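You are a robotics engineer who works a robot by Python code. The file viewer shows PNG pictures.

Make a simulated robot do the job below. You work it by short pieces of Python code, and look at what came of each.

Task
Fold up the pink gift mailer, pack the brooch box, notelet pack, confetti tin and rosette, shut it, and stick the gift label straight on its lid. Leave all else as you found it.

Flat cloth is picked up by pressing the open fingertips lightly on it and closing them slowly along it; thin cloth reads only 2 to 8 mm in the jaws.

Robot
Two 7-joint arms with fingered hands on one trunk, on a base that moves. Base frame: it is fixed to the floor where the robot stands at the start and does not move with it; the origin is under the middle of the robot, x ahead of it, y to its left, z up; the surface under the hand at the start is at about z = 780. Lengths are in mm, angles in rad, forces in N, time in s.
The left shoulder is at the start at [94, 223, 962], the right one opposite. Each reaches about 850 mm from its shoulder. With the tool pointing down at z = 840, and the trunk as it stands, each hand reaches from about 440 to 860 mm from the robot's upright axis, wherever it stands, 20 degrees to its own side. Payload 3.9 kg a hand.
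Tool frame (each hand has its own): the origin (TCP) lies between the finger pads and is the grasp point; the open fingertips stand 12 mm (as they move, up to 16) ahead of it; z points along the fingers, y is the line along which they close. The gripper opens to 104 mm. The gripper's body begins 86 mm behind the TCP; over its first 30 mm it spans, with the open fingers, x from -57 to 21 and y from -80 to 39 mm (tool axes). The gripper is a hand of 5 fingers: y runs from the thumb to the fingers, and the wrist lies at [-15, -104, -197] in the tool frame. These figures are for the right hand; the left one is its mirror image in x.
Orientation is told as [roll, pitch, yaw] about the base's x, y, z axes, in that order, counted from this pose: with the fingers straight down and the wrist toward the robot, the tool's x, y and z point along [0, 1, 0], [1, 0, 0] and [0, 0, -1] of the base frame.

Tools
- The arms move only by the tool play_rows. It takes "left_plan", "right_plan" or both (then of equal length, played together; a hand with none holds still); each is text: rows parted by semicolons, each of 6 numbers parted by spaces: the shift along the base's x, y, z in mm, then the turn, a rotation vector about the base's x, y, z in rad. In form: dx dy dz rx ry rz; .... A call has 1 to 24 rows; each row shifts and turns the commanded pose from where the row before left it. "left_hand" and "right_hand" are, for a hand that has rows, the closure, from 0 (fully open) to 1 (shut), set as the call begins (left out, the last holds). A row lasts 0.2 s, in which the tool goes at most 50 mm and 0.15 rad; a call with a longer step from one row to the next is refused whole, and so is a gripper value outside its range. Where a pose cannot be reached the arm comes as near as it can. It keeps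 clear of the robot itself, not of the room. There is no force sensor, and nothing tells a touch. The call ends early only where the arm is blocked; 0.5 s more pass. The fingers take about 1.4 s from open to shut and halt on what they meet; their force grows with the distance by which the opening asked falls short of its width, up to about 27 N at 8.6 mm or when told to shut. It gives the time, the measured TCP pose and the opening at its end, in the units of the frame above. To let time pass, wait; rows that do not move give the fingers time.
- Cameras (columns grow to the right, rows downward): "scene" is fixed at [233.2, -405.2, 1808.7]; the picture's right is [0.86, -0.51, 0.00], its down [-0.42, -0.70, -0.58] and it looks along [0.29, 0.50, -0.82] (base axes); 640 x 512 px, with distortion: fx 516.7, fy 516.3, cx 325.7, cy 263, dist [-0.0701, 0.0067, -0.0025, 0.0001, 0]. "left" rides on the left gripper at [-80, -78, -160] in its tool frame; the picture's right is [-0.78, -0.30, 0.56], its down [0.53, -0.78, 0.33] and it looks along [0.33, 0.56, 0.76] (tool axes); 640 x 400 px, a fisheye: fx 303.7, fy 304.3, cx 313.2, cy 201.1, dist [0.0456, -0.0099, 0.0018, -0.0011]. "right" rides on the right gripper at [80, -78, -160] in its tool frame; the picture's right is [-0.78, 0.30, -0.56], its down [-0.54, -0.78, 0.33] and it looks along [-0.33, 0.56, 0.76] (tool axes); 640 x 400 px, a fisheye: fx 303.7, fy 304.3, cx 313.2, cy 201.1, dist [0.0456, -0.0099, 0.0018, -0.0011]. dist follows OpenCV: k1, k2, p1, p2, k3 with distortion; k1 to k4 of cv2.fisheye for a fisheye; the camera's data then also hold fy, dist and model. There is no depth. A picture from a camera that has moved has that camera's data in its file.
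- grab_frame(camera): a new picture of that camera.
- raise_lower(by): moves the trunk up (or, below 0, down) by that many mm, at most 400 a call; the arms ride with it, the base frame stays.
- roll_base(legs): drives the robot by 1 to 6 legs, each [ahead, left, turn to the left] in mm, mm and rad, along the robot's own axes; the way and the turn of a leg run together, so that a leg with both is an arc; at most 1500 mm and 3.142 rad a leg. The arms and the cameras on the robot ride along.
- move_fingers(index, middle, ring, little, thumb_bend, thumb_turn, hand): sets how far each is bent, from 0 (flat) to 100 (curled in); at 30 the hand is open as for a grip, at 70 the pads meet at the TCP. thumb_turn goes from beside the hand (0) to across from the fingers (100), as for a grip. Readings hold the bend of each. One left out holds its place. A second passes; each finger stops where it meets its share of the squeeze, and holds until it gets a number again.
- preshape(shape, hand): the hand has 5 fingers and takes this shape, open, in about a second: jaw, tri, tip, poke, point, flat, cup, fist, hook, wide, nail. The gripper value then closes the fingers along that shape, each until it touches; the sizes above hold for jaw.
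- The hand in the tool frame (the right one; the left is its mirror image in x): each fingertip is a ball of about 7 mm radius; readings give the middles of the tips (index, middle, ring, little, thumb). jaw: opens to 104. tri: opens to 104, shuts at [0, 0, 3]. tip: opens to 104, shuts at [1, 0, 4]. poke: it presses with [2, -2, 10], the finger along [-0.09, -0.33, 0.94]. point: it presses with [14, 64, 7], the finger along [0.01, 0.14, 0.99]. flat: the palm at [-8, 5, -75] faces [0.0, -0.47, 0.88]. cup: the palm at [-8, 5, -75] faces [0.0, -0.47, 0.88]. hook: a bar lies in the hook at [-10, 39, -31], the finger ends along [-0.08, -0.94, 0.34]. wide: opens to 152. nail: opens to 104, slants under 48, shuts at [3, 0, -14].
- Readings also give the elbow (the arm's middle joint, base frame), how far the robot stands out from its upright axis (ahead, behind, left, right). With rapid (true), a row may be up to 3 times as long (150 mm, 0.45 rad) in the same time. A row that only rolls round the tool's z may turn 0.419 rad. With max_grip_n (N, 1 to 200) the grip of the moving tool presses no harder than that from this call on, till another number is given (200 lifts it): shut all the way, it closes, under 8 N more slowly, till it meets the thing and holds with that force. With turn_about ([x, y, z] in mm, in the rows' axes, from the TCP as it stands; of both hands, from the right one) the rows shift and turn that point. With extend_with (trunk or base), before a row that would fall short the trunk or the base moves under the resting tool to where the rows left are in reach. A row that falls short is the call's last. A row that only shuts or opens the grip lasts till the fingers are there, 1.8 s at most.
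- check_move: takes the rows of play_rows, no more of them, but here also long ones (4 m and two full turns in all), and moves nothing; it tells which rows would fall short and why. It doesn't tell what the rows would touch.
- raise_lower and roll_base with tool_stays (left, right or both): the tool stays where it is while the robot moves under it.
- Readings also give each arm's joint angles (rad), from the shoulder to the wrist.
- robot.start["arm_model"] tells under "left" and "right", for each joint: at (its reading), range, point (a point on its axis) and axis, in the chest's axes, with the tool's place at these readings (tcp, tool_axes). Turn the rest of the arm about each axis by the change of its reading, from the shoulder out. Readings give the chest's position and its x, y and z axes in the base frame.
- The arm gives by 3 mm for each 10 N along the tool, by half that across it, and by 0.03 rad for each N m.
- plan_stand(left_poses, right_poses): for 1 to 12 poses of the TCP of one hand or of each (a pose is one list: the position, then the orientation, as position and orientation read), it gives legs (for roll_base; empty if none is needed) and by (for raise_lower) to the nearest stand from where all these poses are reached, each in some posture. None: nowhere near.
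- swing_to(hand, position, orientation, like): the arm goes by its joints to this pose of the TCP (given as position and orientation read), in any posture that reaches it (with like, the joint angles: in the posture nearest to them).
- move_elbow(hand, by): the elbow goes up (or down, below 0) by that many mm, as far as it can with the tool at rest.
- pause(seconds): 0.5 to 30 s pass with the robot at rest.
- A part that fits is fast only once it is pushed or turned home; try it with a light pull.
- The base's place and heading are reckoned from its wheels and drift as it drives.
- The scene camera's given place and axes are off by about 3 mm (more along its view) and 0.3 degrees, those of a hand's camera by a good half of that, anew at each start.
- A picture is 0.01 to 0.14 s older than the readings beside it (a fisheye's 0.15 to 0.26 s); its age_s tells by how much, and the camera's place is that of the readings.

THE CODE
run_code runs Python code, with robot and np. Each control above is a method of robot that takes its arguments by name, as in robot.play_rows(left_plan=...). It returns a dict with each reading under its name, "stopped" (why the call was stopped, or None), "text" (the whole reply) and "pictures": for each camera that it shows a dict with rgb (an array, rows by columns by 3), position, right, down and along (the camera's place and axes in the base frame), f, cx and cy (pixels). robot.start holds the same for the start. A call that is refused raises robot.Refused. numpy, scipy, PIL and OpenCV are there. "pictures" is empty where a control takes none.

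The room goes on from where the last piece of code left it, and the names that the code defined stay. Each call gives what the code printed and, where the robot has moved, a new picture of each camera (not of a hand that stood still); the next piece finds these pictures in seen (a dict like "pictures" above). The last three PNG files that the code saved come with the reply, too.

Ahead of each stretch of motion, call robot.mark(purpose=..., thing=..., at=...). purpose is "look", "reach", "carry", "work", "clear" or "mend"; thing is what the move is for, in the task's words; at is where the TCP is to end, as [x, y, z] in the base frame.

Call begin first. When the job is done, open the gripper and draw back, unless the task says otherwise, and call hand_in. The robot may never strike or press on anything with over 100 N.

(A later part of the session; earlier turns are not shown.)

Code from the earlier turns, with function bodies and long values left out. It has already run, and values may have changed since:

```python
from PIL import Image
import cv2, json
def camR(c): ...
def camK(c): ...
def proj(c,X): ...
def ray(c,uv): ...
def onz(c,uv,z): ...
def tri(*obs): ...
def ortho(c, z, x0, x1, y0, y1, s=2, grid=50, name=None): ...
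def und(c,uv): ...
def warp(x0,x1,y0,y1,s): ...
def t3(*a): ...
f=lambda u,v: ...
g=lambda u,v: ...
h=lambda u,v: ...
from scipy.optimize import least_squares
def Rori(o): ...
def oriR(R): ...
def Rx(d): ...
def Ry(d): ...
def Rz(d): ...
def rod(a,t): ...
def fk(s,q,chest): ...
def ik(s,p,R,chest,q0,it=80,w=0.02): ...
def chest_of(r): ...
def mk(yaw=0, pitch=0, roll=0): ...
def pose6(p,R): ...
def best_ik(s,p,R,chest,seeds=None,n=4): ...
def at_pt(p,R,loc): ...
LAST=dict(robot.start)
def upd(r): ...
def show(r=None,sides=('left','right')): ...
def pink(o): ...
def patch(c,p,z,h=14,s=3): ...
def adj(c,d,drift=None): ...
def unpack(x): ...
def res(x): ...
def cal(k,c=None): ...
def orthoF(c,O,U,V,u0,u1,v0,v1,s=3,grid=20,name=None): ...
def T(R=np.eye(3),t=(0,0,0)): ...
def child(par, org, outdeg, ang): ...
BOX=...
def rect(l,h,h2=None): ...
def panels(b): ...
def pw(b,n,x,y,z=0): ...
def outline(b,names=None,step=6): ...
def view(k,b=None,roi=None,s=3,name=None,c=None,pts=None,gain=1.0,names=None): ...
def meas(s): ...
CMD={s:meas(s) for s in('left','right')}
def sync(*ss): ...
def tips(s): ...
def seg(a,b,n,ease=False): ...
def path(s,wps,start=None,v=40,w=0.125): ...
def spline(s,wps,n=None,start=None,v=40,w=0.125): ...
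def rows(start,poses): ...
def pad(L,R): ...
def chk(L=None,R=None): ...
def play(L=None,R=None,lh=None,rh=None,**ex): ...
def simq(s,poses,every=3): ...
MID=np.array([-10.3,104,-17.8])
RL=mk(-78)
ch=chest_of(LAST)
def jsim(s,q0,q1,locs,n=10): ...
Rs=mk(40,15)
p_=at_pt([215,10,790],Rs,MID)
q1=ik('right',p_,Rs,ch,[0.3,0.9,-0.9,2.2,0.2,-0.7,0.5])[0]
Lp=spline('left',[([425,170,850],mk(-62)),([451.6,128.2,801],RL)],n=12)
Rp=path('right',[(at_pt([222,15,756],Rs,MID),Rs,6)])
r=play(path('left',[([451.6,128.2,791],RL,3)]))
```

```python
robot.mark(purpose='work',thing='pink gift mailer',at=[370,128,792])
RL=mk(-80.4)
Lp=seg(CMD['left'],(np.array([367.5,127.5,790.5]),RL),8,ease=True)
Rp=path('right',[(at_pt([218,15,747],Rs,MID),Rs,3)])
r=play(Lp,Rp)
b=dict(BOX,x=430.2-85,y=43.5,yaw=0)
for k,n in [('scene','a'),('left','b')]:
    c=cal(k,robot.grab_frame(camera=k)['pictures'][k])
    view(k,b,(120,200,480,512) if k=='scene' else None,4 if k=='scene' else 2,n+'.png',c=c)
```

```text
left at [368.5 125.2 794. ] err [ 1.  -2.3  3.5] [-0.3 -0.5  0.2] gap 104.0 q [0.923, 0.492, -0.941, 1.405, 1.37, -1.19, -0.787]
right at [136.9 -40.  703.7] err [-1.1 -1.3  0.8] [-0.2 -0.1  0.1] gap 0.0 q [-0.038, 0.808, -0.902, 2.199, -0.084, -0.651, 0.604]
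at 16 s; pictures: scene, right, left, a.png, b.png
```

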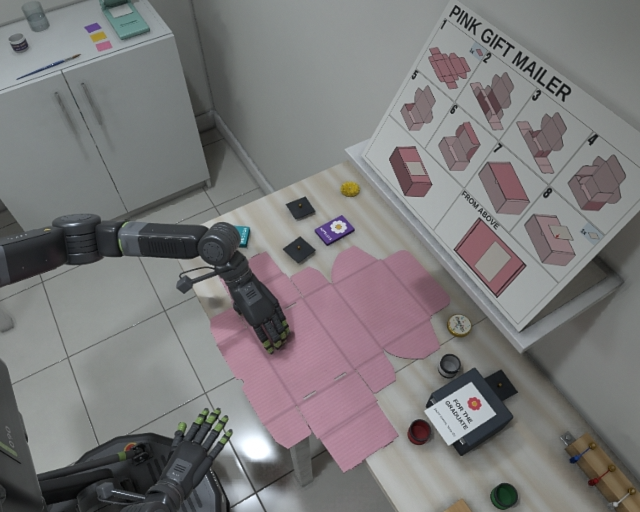

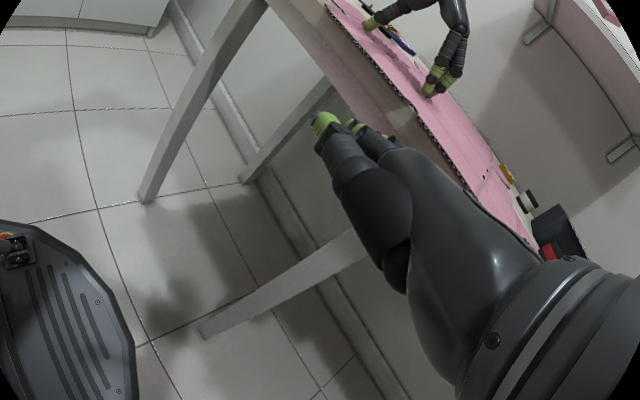

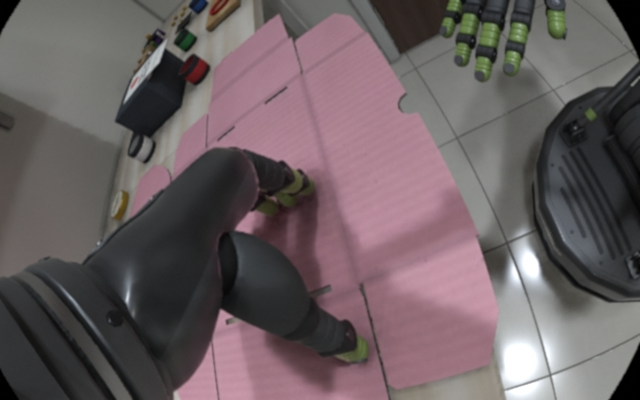

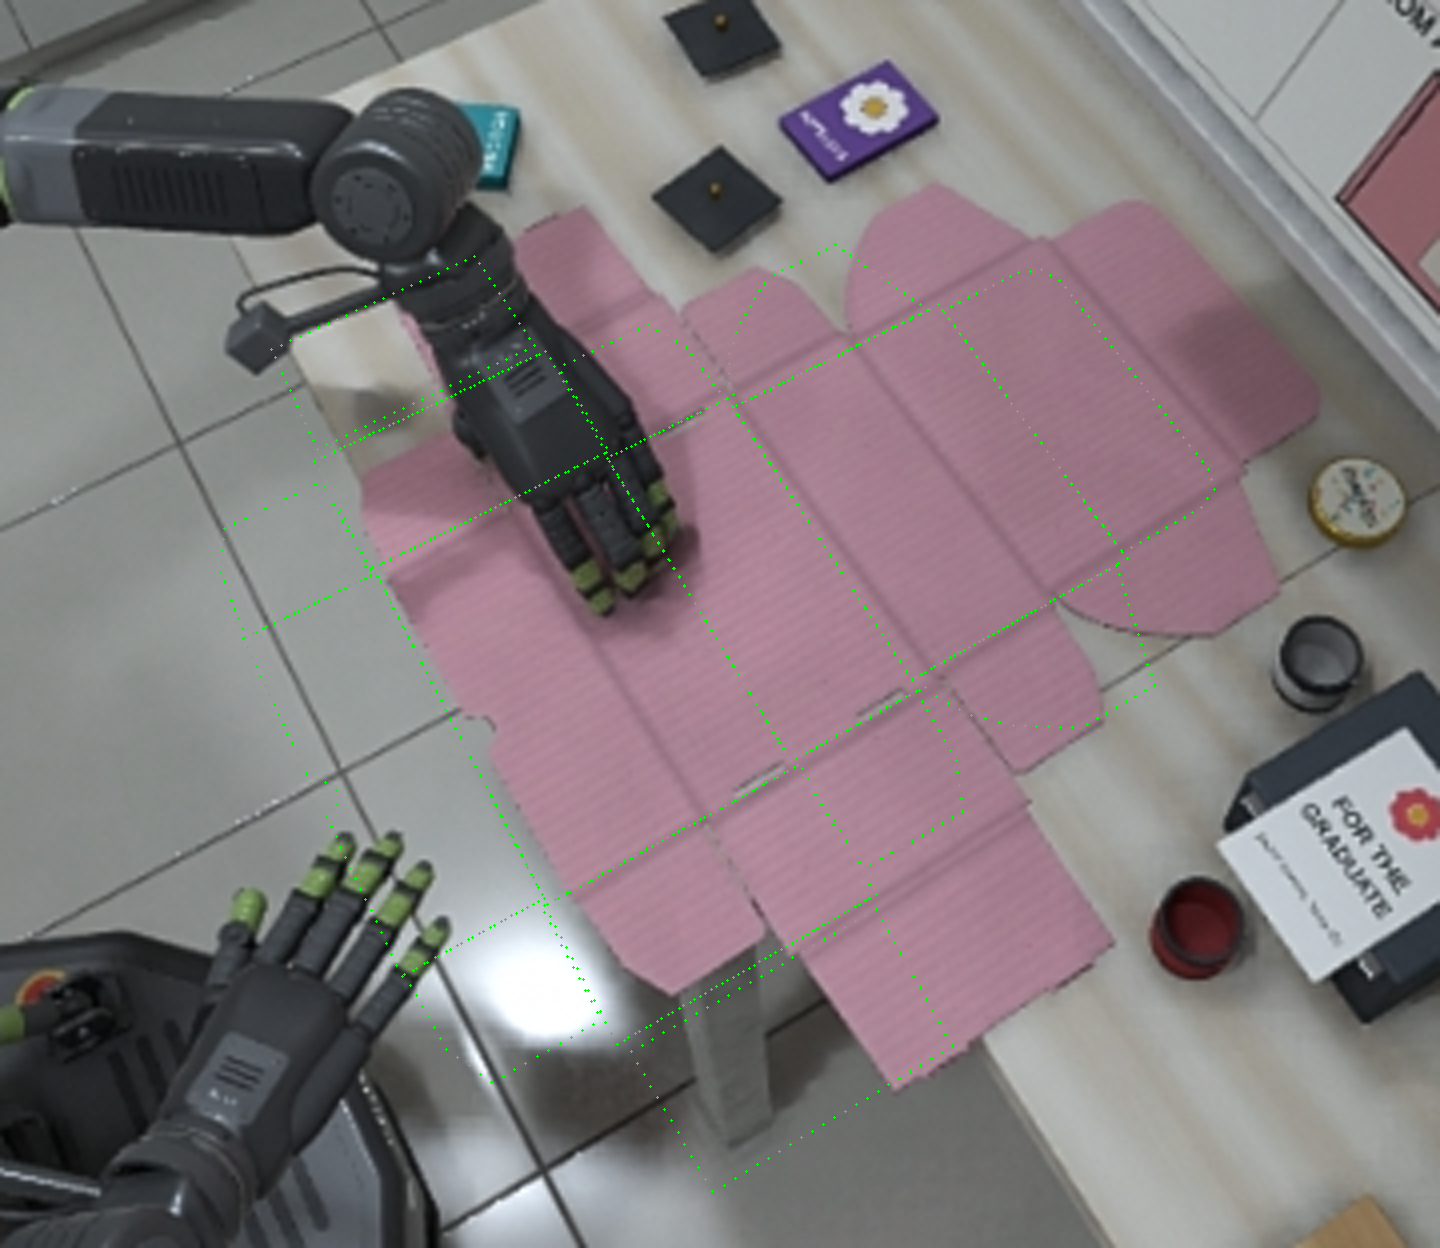

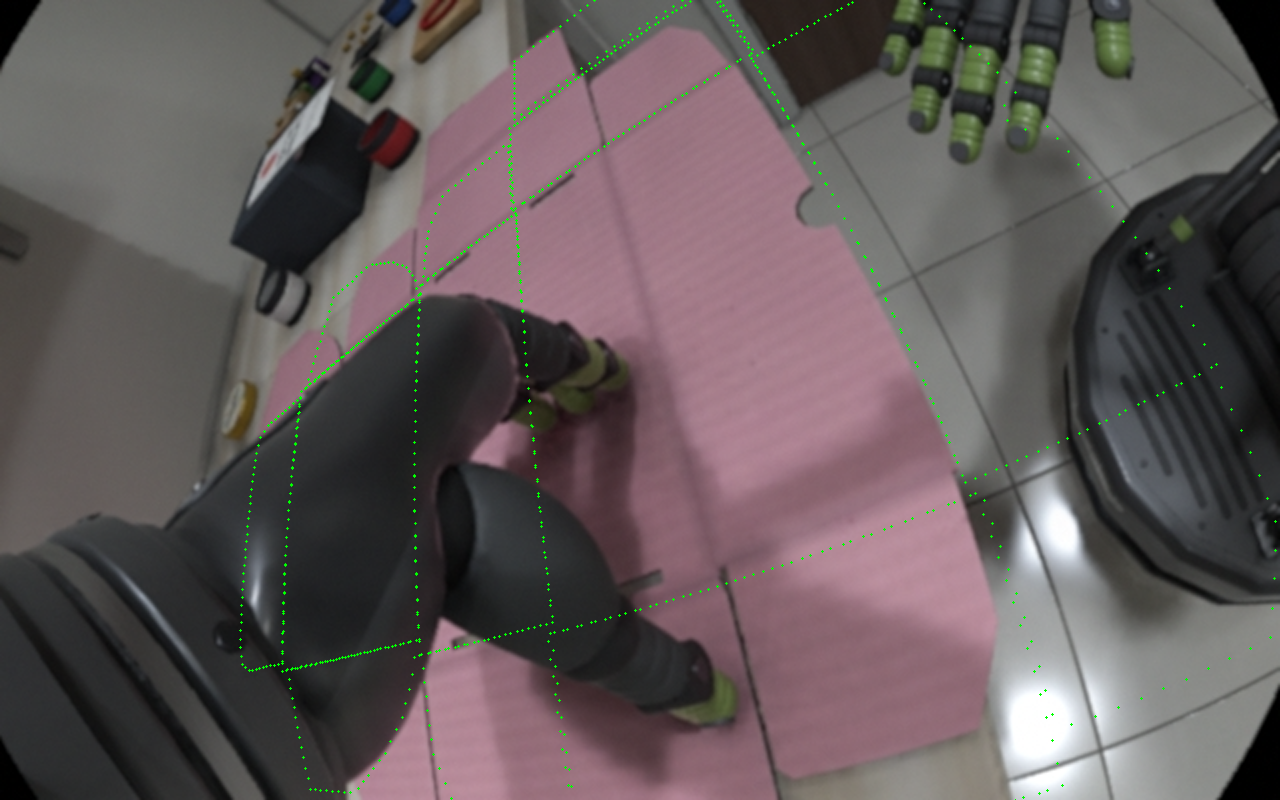

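```python
P3=dict(seen)
c=cal('left'); print(c['position'])
o1=ortho(c,783,240,340,-80,280,4.5,grid=10)
o2=ortho(cal('right'),783,240,340,-80,280,4.5,grid=10)
Image.fromarray(np.r_[o1,o2]).save('a.png')
view('right',BOX,(290,0,600,290),5,'b.png',pts=[[289,y,z] for y in range(-100,300,20) for z in (781,)]+tips('left').tolist(),gain=1.5,names=['fw','efl']);
```

```text
[275.304 187.574 951.202]
at 16 s; pictures: a.png, b.png
```

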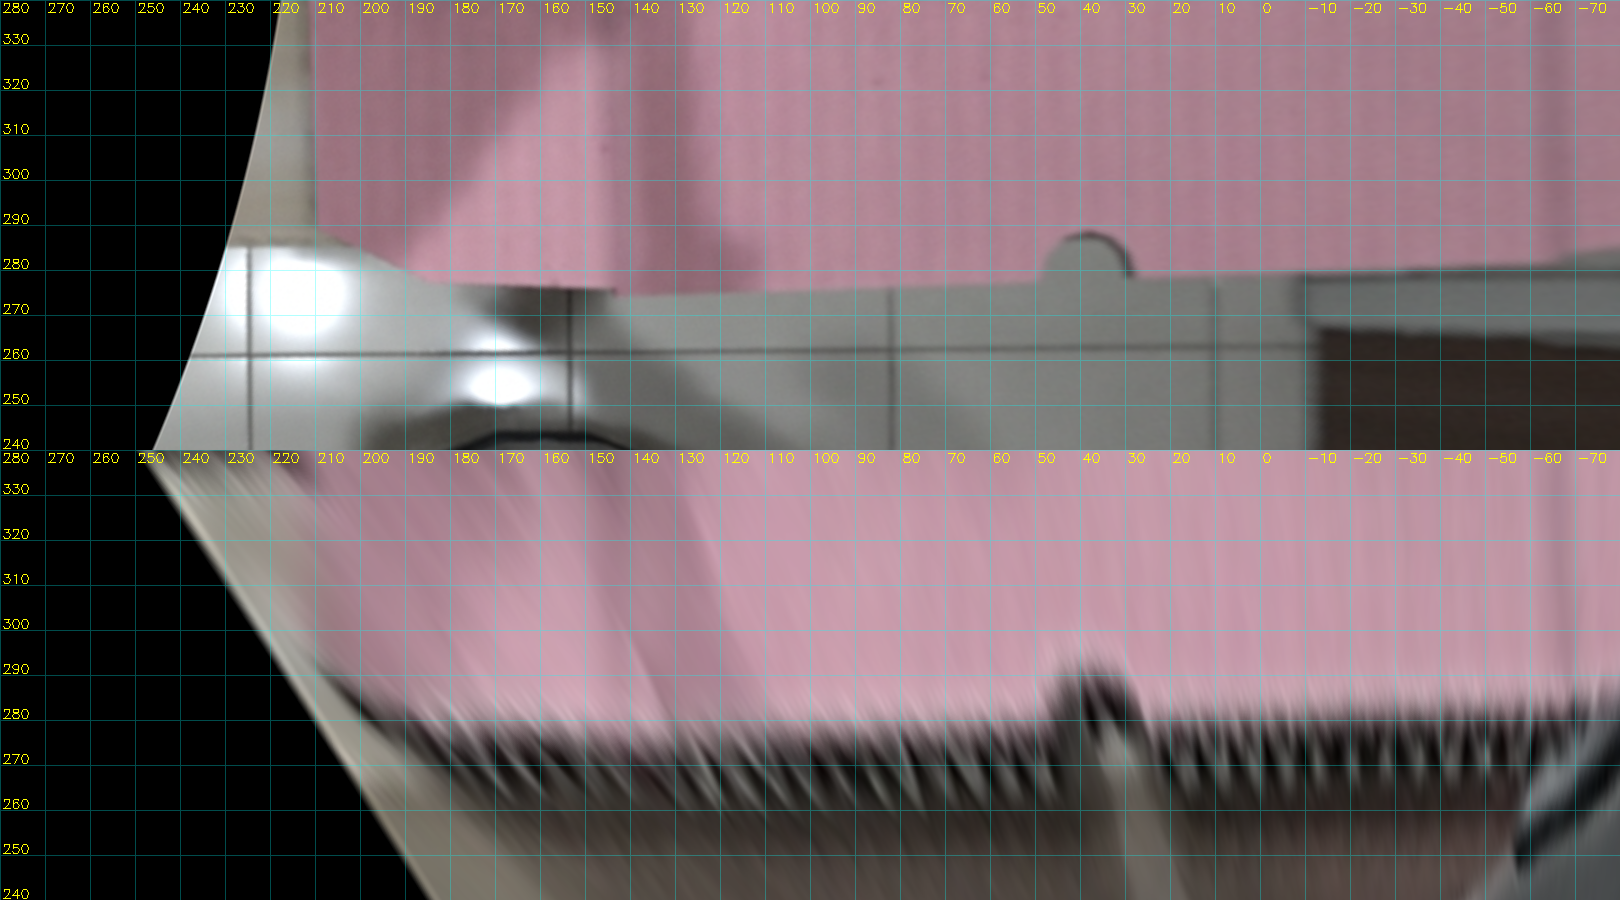

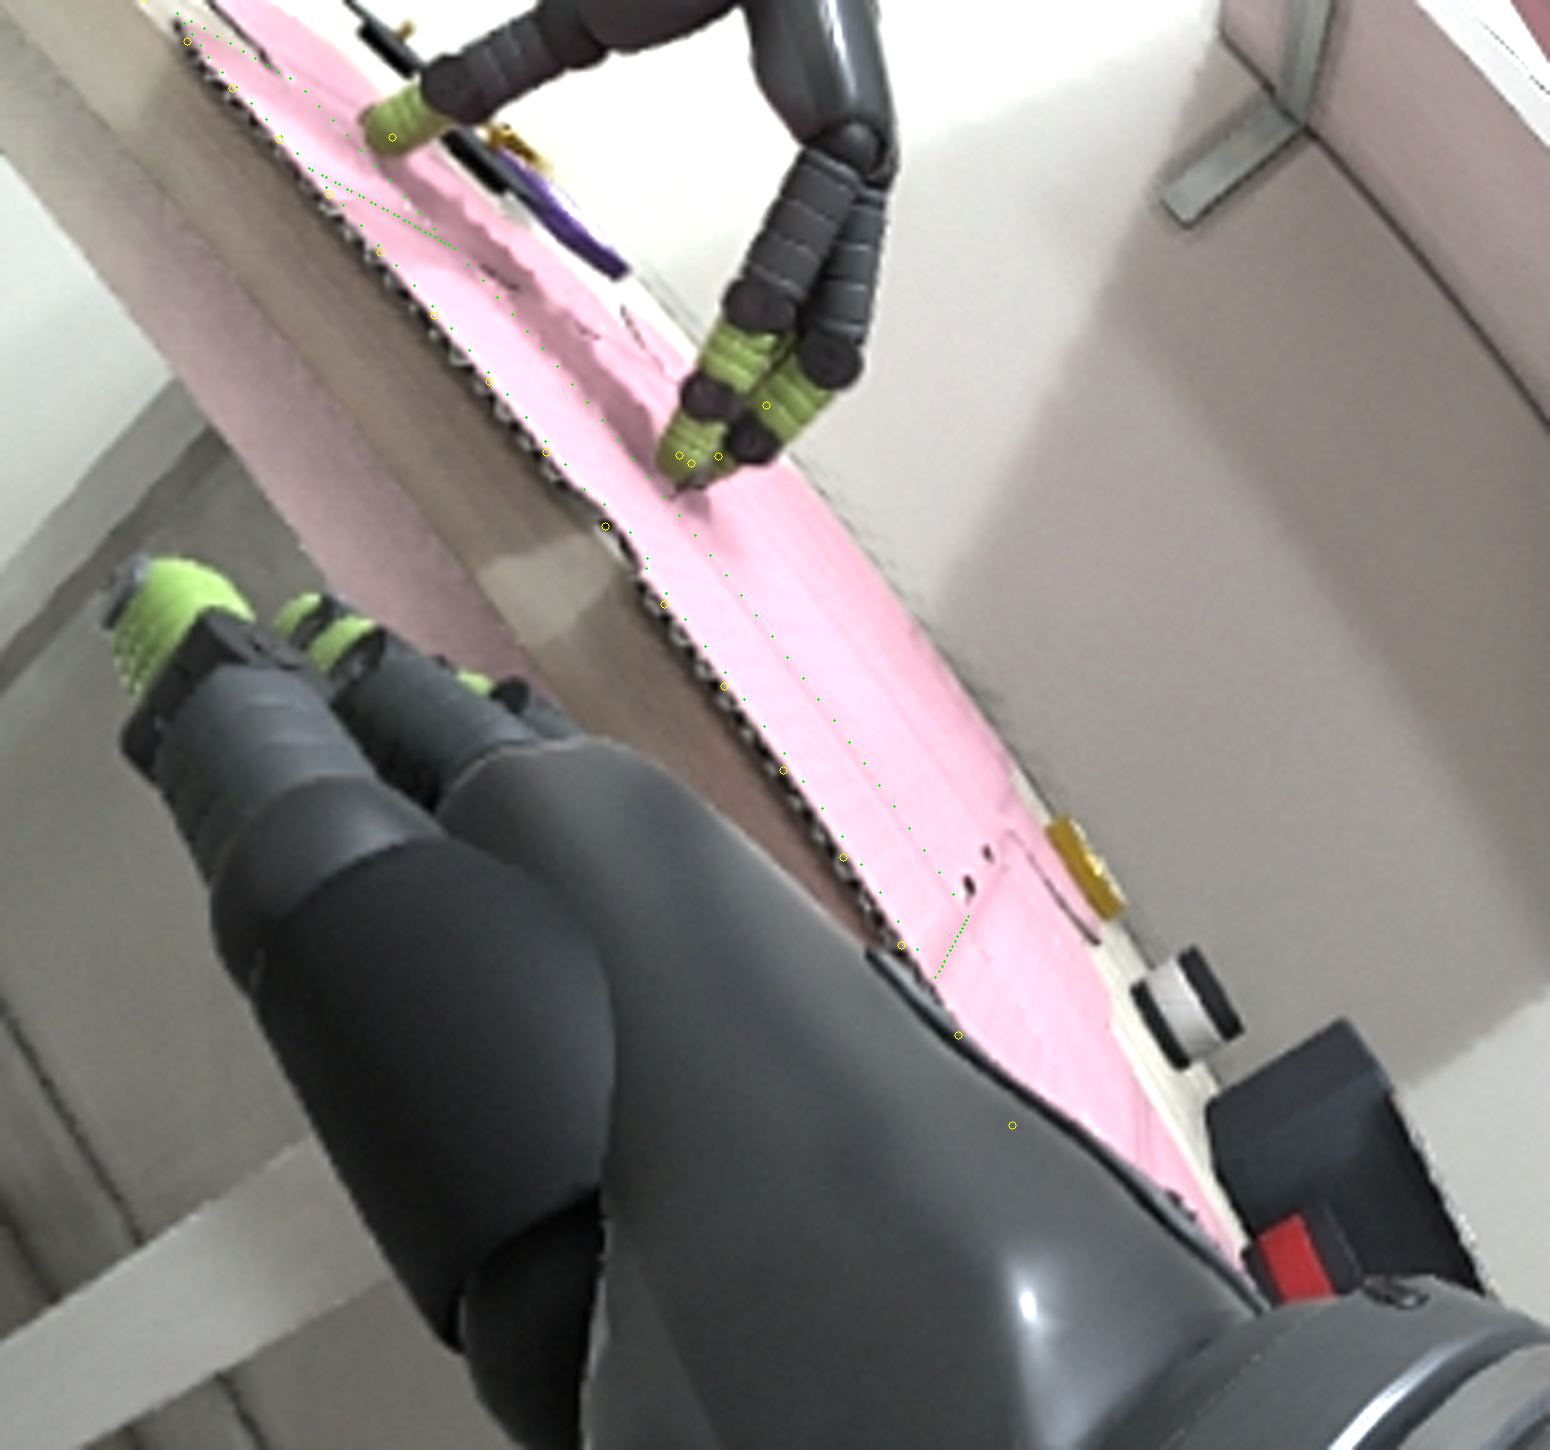

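```python
RING=np.array([-31.9,94.9,-20.8])
RL=mk(-78,1.3)
robot.mark(purpose='reach',thing='pink gift mailer base',at=[455,150,792])
Lp=path('left',[([369,128,800],None,1),([452,148,801],RL,4),([455,150,790.5],RL,3)])
Rs=mk(35,15)
Rp=spline('right',[(at_pt([262,110,752],Rs,RING),Rs),(at_pt([276.5,128,764],Rs,RING),Rs)],n=8)
chk(Lp,Rp)
r=play(Lp,Rp)
print(tips('right').round(1),tips('left').round(1))
for k,n in [('scene','a'),('left','b')]:
    c=cal(k,robot.grab_frame(camera=k)['pictures'][k])
    view(k,BOX,(150,250,350,450) if k=='scene' else (400,0,640,300),6 if k=='scene' else 4,n+'.png',c=c,pts=tips('right'),names=['fw','efl'])
```

```text
every row is in reach
left fingertips at the last pose, as now bent (base frame): [[462.0, 91.0, 789.0], [479.0, 93.0, 789.0], [496.0, 96.0, 793.0], [509.0, 102.0, 812.0], [443.0, 206.0, 788.0]]
right fingertips at the last pose, as now bent (base frame): [[253.0, 164.0, 770.0], [273.0, 152.0, 767.0], [279.0, 128.0, 768.0], [273.0, 95.0, 775.0], [199.0, 161.0, 780.0]]
left at [457.2 149.3 793.2] err [ 2.2 -0.7  2.7] [ 0.2 -0.3 -0. ] gap 103.8 q [1.073, 0.321, -0.885, 0.895, 1.445, -1.22, -1.082]
right at [187.5 104.8 721.7] err [-0.   0.2  2.4] [-0.   0.1  0. ] gap 0.0 q [0.124, 0.278, -0.983, 2.0, -0.19, -0.984, 0.513]
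[[252.7 164.9 771.8]
 [272.9 151.8 768.1]
 [279.  128.3 769.5]
 [272.3  96.2 777.4]
 [198.4 161.3 781.7]] [[463.1  91.5 791.4]
 [478.6  94.  790.3]
 [497.4  96.4 795.5]
 [510.8 103.2 813.7]
 [444.9 207.1 789.5]]
at 19 s; pictures: scene, right, left, a.png, b.png
```

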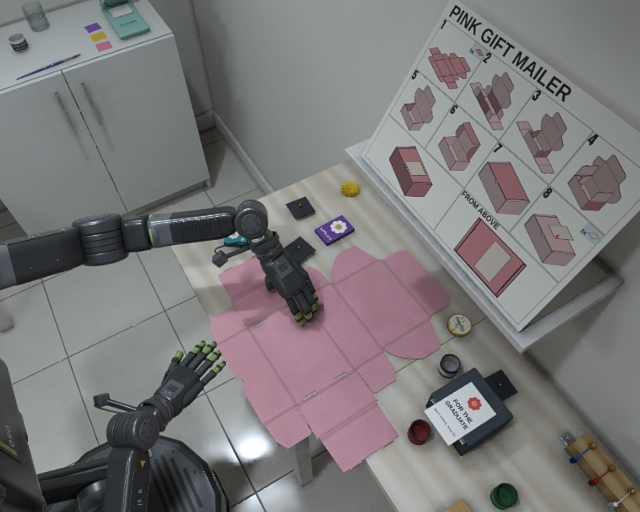

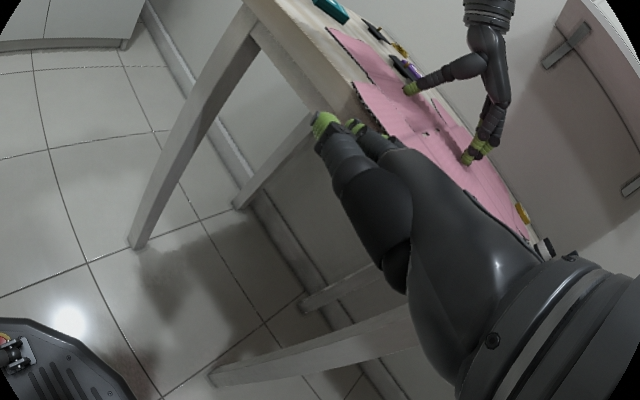

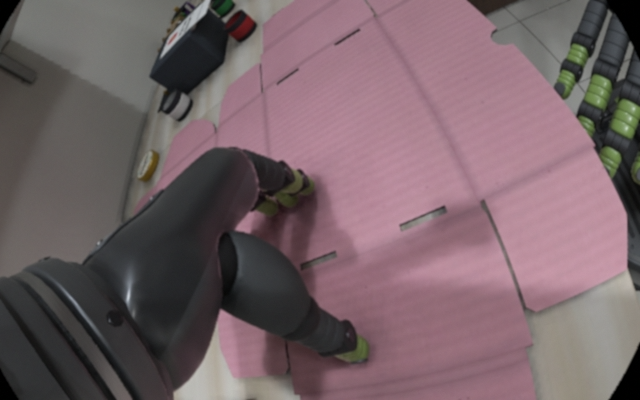

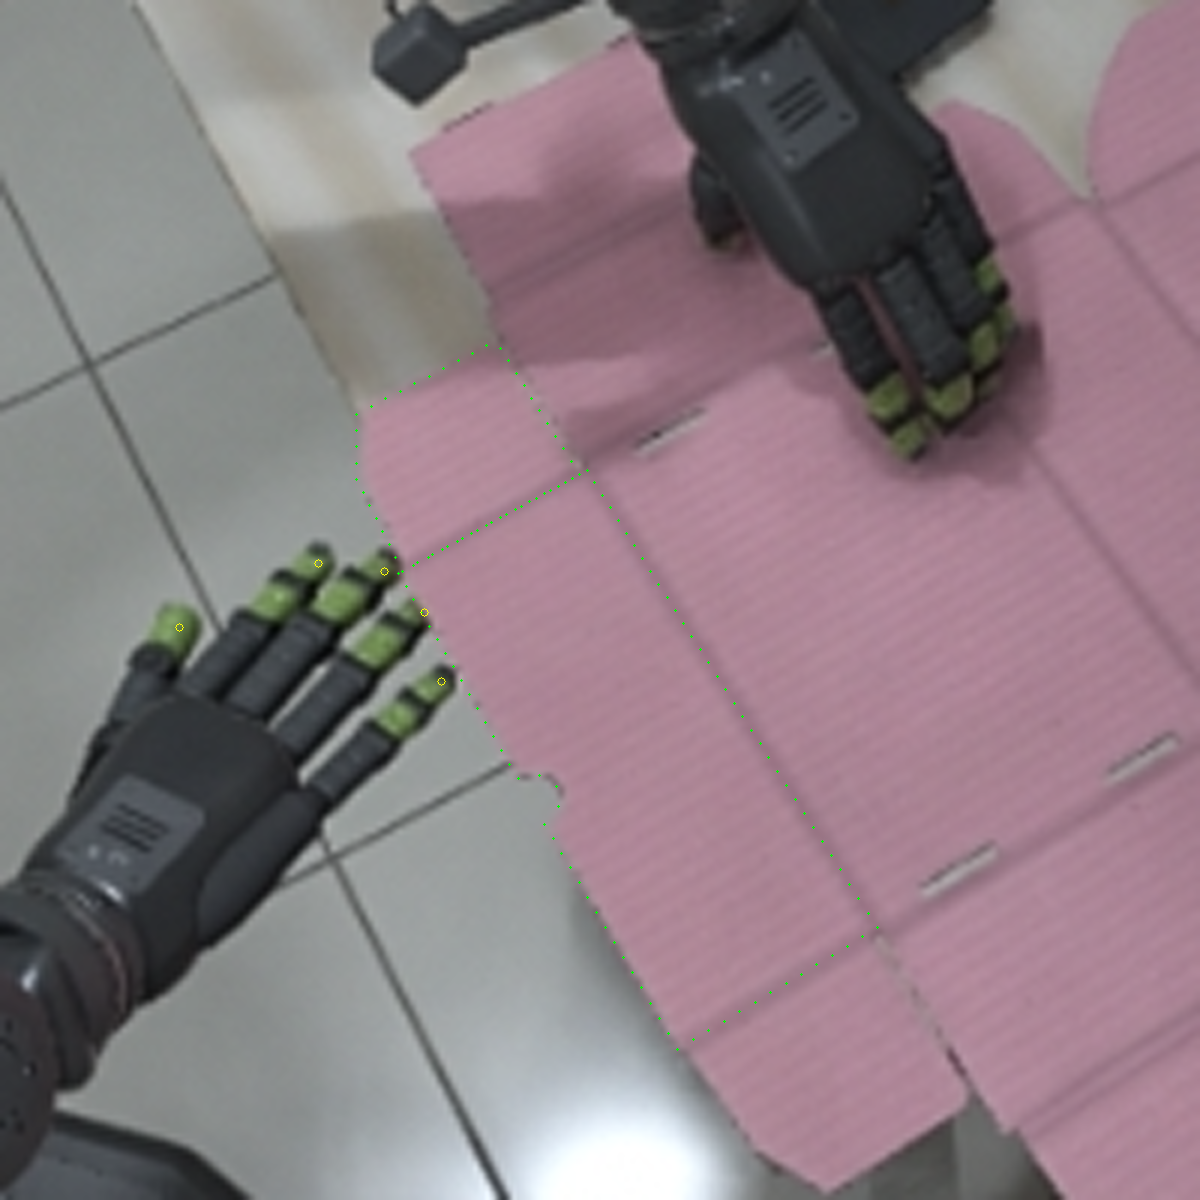

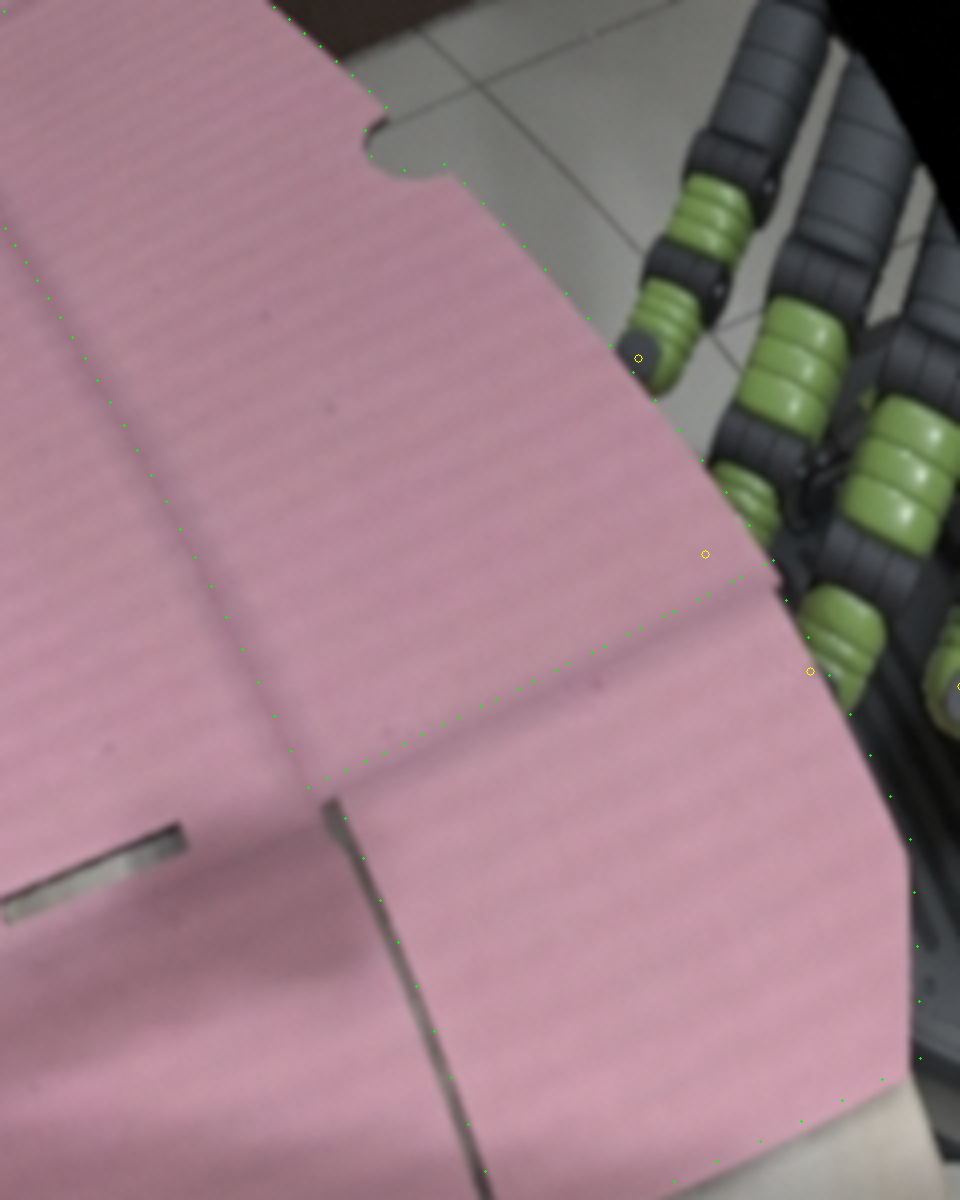

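```python
print(LAST['right_fingertips'])
RING=np.array(LAST['right_fingertips'][2])
def fwpt(th,rho,v=-86,off=10): return pw(dict(BOX,fw=th),'fw',rho,v,-off)
BOX['z']=783.0
print([fwpt(t,r).round(1) for t,r in [(15,73),(30,64),(60,58)]])
robot.mark(purpose='work',thing='pink gift mailer front wall',at=[float(v) for v in at_pt(fwpt(115,58),Rs,RING)])
pts=[[279.5,128,775],[280,128,783],[281,128,790],fwpt(19,70),fwpt(28,64),fwpt(40,60),fwpt(52,58),fwpt(62,58)]
Rp=[(at_pt(p,Rs,RING)-[0,0,1.5],Rs) for p in pts]
r=play(None,Rp)
def snap(b,ks=('scene','left','right'),rois={},names=None,pts=None,gain=1.0):
    global SN; SN={}
    for k,n in zip(ks,'abc'):
        c=cal(k,robot.grab_frame(camera=k)['pictures'][k]); SN[k]=c
        roi=rois.get(k,(170,170,490,490) if k=='scene' else None)
        s=min(1200/(roi[2]-roi[0]),1000/(roi[3]-roi[1])) if roi else 2
        view(k,b,roi,s,n+'.png',c=c,names=names,pts=pts,gain=gain)
snap(dict(BOX,fw=62),('scene','left'))
```

```text
[[11.9, 97.8, -25.8], [-10.5, 105.6, -19.9], [-33.2, 97.7, -23.5], [-55.7, 76.7, -37.3], [40.1, 55.4, -47.3]]
[array([282.1, 121.9, 792.2]), array([294.7, 122.5, 806.3]), array([317.5, 123.5, 828.2])]
left at [458.1 149.1 796.6] err [ 3.1 -0.9  6.1] [ 0.2 -0.7  0. ] gap 98.8 q [1.08, 0.319, -0.885, 0.89, 1.442, -1.22, -1.084]
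right at [224.6 100.4 779.3] err [-3.1  0.3 -0.7] [-0.2 -0.1  0.2] gap 0.0 q [0.269, 0.26, -0.937, 2.08, -0.035, -1.148, 0.454]
at 21 s; pictures: scene, right, left, a.png, b.png
```

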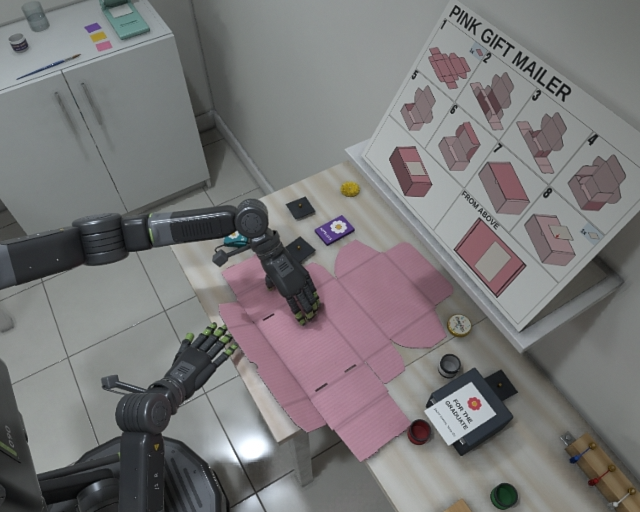

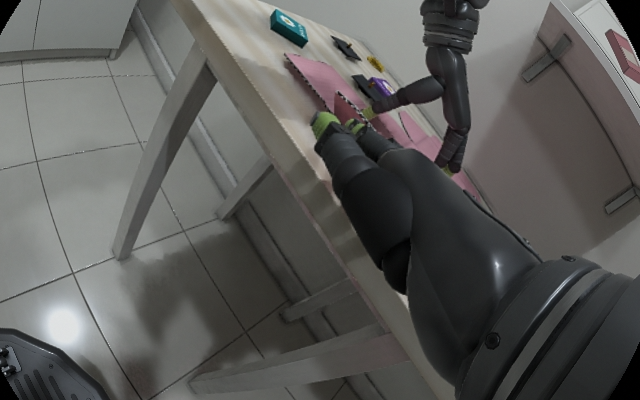

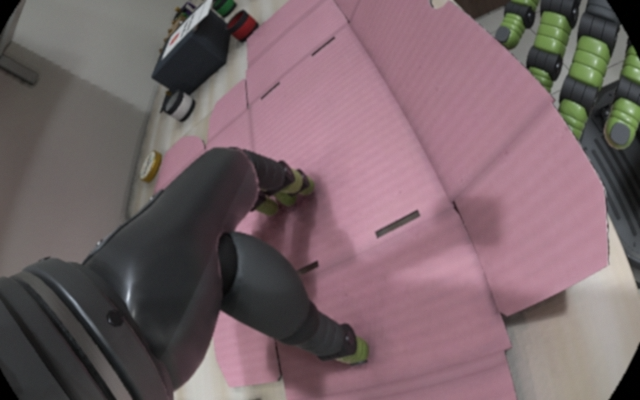

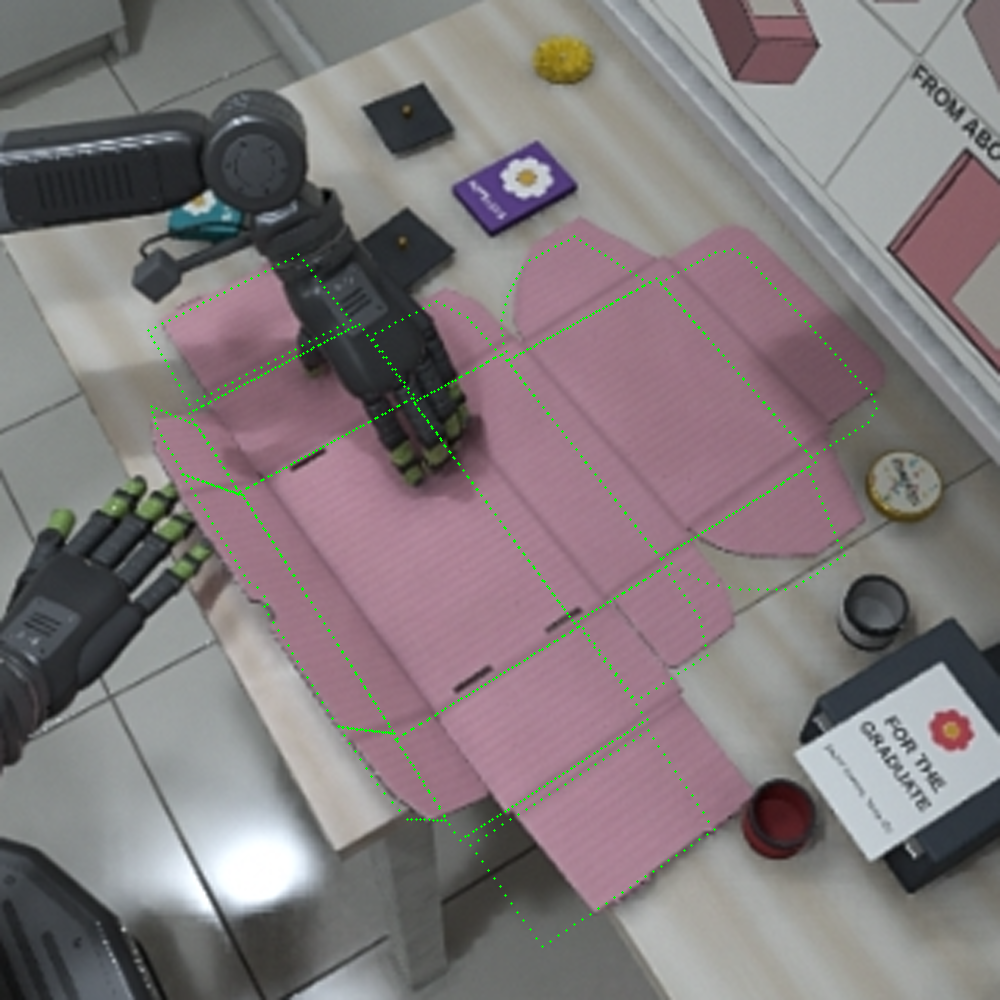

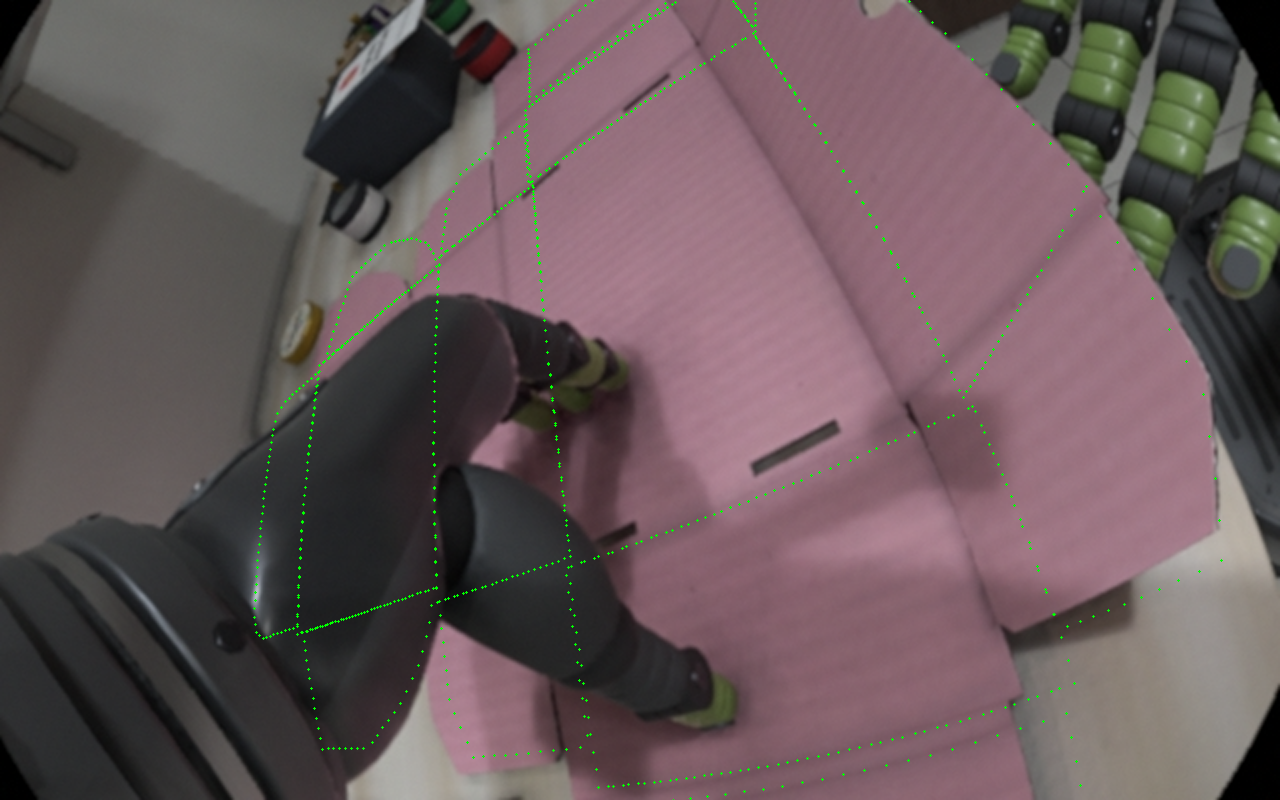

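```python
from scipy.spatial import cKDTree
def pinkmask(im):
    f=im.astype(np.float32); f=cv2.GaussianBlur(f,(0,0),0.6)
    s=f.sum(-1)+20
    return (f[...,0]-f[...,1])/s*3, (f[...,2]-f[...,1])/s*3, f.mean(-1)
def pinkedges(c,roi=None,b=None,maxd=40):
    a,bb,v=pinkmask(c['rgb'])
    m=((a>0.14)&(bb>0.02)&(v>45)&(a<0.75)&(bb<0.75*a+0.05)).astype(np.uint8)
    m=cv2.morphologyEx(m,cv2.MORPH_OPEN,np.ones((2,2),np.uint8),anchor=(0,0)) if False else m
    up=cv2.resize(cv2.GaussianBlur(m.astype(np.float32),(0,0),0.6),None,fx=3,fy=3,interpolation=cv2.INTER_LINEAR)>0.5
    cs,_=cv2.findContours(up.astype(np.uint8),cv2.RETR_LIST,cv2.CHAIN_APPROX_NONE)
    pts=np.concatenate([k[::6,0] for k in cs if len(k)>150] or [np.zeros((0,2))]).astype(float); pts=(pts+0.5)/3-0.5
    H_,W_=m.shape; ok=(pts[:,0]>2)&(pts[:,1]>2)&(pts[:,0]<W_-3)&(pts[:,1]<H_-3)
    if c['model']=='fisheye': ok&=np.hypot(pts[:,0]-313,pts[:,1]-201)<345
    else: ok&=~((pts[:,1]<(pts[:,0]-345)*1.12+150))
    return pts[ok]
def fit(b,keys,cams,man=[],prior=None,names=None,scales=(8,3,1.2),wman=3,verbose=True,edge=True):
    E={k:pinkedges(c) for k,c in cams.items()} if edge else {}
    b=dict(b); b0=dict(b); prior=prior or {}
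    def mkb(x):
        q=dict(b); q.update(zip(keys,x)); return q
    for sc in scales:
        for it in range(4):
            PN=panels(b); loc=[];idx=[]
            for n,(M,poly) in PN.items():
                if names and n not in names: continue
                p=np.array(poly,float)
                for a,c_ in zip(p,np.roll(p,-1,0)):
                    k=max(1,int(np.linalg.norm(c_-a)/2)); d=(c_-a)/np.linalg.norm(c_-a)
                    for t in range(k): loc.append(np.r_[a+(c_-a)*(t+.5)/k,d]); idx.append(n)
            loc=np.array(loc); idx=np.array(idx)
            def world(PN,sel,dd=0):
                W=np.zeros((len(sel),3)); l=loc[sel,:2]+dd*loc[sel,2:]
                for n in set(idx[sel]):
                    mm=idx[sel]==n; M=PN[n][0]; W[mm]=l[mm]@M[:3,:2].T+M[:3,3]-M[:3,2]*0.7
                return W
            al=np.arange(len(loc)); W=world(PN,al); W2=world(PN,al,1); A={}
            for k,e in E.items():
                uv=proj(cams[k],W); tg=proj(cams[k],W2)-uv; tg/=np.linalg.norm(tg,axis=1,keepdims=True)+1e-9
                d,j=cKDTree(uv).query(e); ok=d<sc*3
                A[k]=(e[ok],j[ok],np.c_[-tg[j[ok],1],tg[j[ok],0]])
            def rs(x):
                q=mkb(x); PN=panels(q); o=[]
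                for k,(e,j,nn) in A.items():
                    if len(e): o.append(((proj(cams[k],world(PN,j))-e)*nn).sum(1))
                for k,uv,n,l in man:
                    o.append((proj(cams[k],(PN[n][0]@np.r_[l[0],l[1],l[2] if len(l)>2 else 0,1])[:3])-uv)*wman)
                o.append(np.array([(q[k]-b0[k])/prior.get(k,30) for k in keys]))
                return np.concatenate(o)
            s=least_squares(rs,[b[k] for k in keys],loss='cauchy' if edge else 'linear',f_scale=sc,max_nfev=8 if edge else 50); b=mkb(s.x)
    if verbose: print({k:round(float(b[k]),1) for k in keys},'n',{k:len(a[0]) for k,a in A.items()},'med',np.median(np.abs(s.fun)).round(2))
    return b
def views(b,cams,rois={},names=None,pts=None,gain=1.0):
    for (k,c),n in zip(cams.items(),'abc'):
        roi=rois.get(k,(170,170,490,490) if k=='scene' else None)
        s=min(1300/(roi[2]-roi[0]),1000/(roi[3]-roi[1])) if roi else 2
        view(k,b,roi,s,n+'.png',c=c,names=names,pts=pts,gain=gain)
cams={k:cal(k) for k in('scene','left','right')}
b=fit(dict(BOX,x=452,y=50,yaw=7,fw=42,tilt=4),['x','y','z','yaw','tilt','fw','bw','sl','sr'],cams,prior=dict(z=2,bw=5,sl=3,sr=3))
views(b,cams); print(LAST['left_fingertips'],LAST['left_bend'],LAST['right_fingertips'])
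```

```text
{'x': 451.8, 'y': 43.8, 'z': 781.7, 'yaw': 5.2, 'tilt': 3.7, 'fw': 35.8, 'bw': 4.1, 'sl': 0.9, 'sr': 1.1} n {'scene': 368, 'left': 537, 'right': 231} med 0.53
[[-5.1, 59.3, 2.9], [10.6, 59.7, 4.0], [28.4, 60.1, -0.9], [43.0, 56.6, -19.1], [-0.9, -59.8, 1.7]] [30.0, 29.0, 30.0, 30.0, 34.0, 98.0] [[11.9, 97.8, -25.8], [-10.8, 105.0, -18.6], [-30.7, 94.7, -20.5], [-55.2, 75.9, -35.4], [40.1, 55.4, -47.3]]
at 21 s; pictures: a.png, b.png, c.png
```

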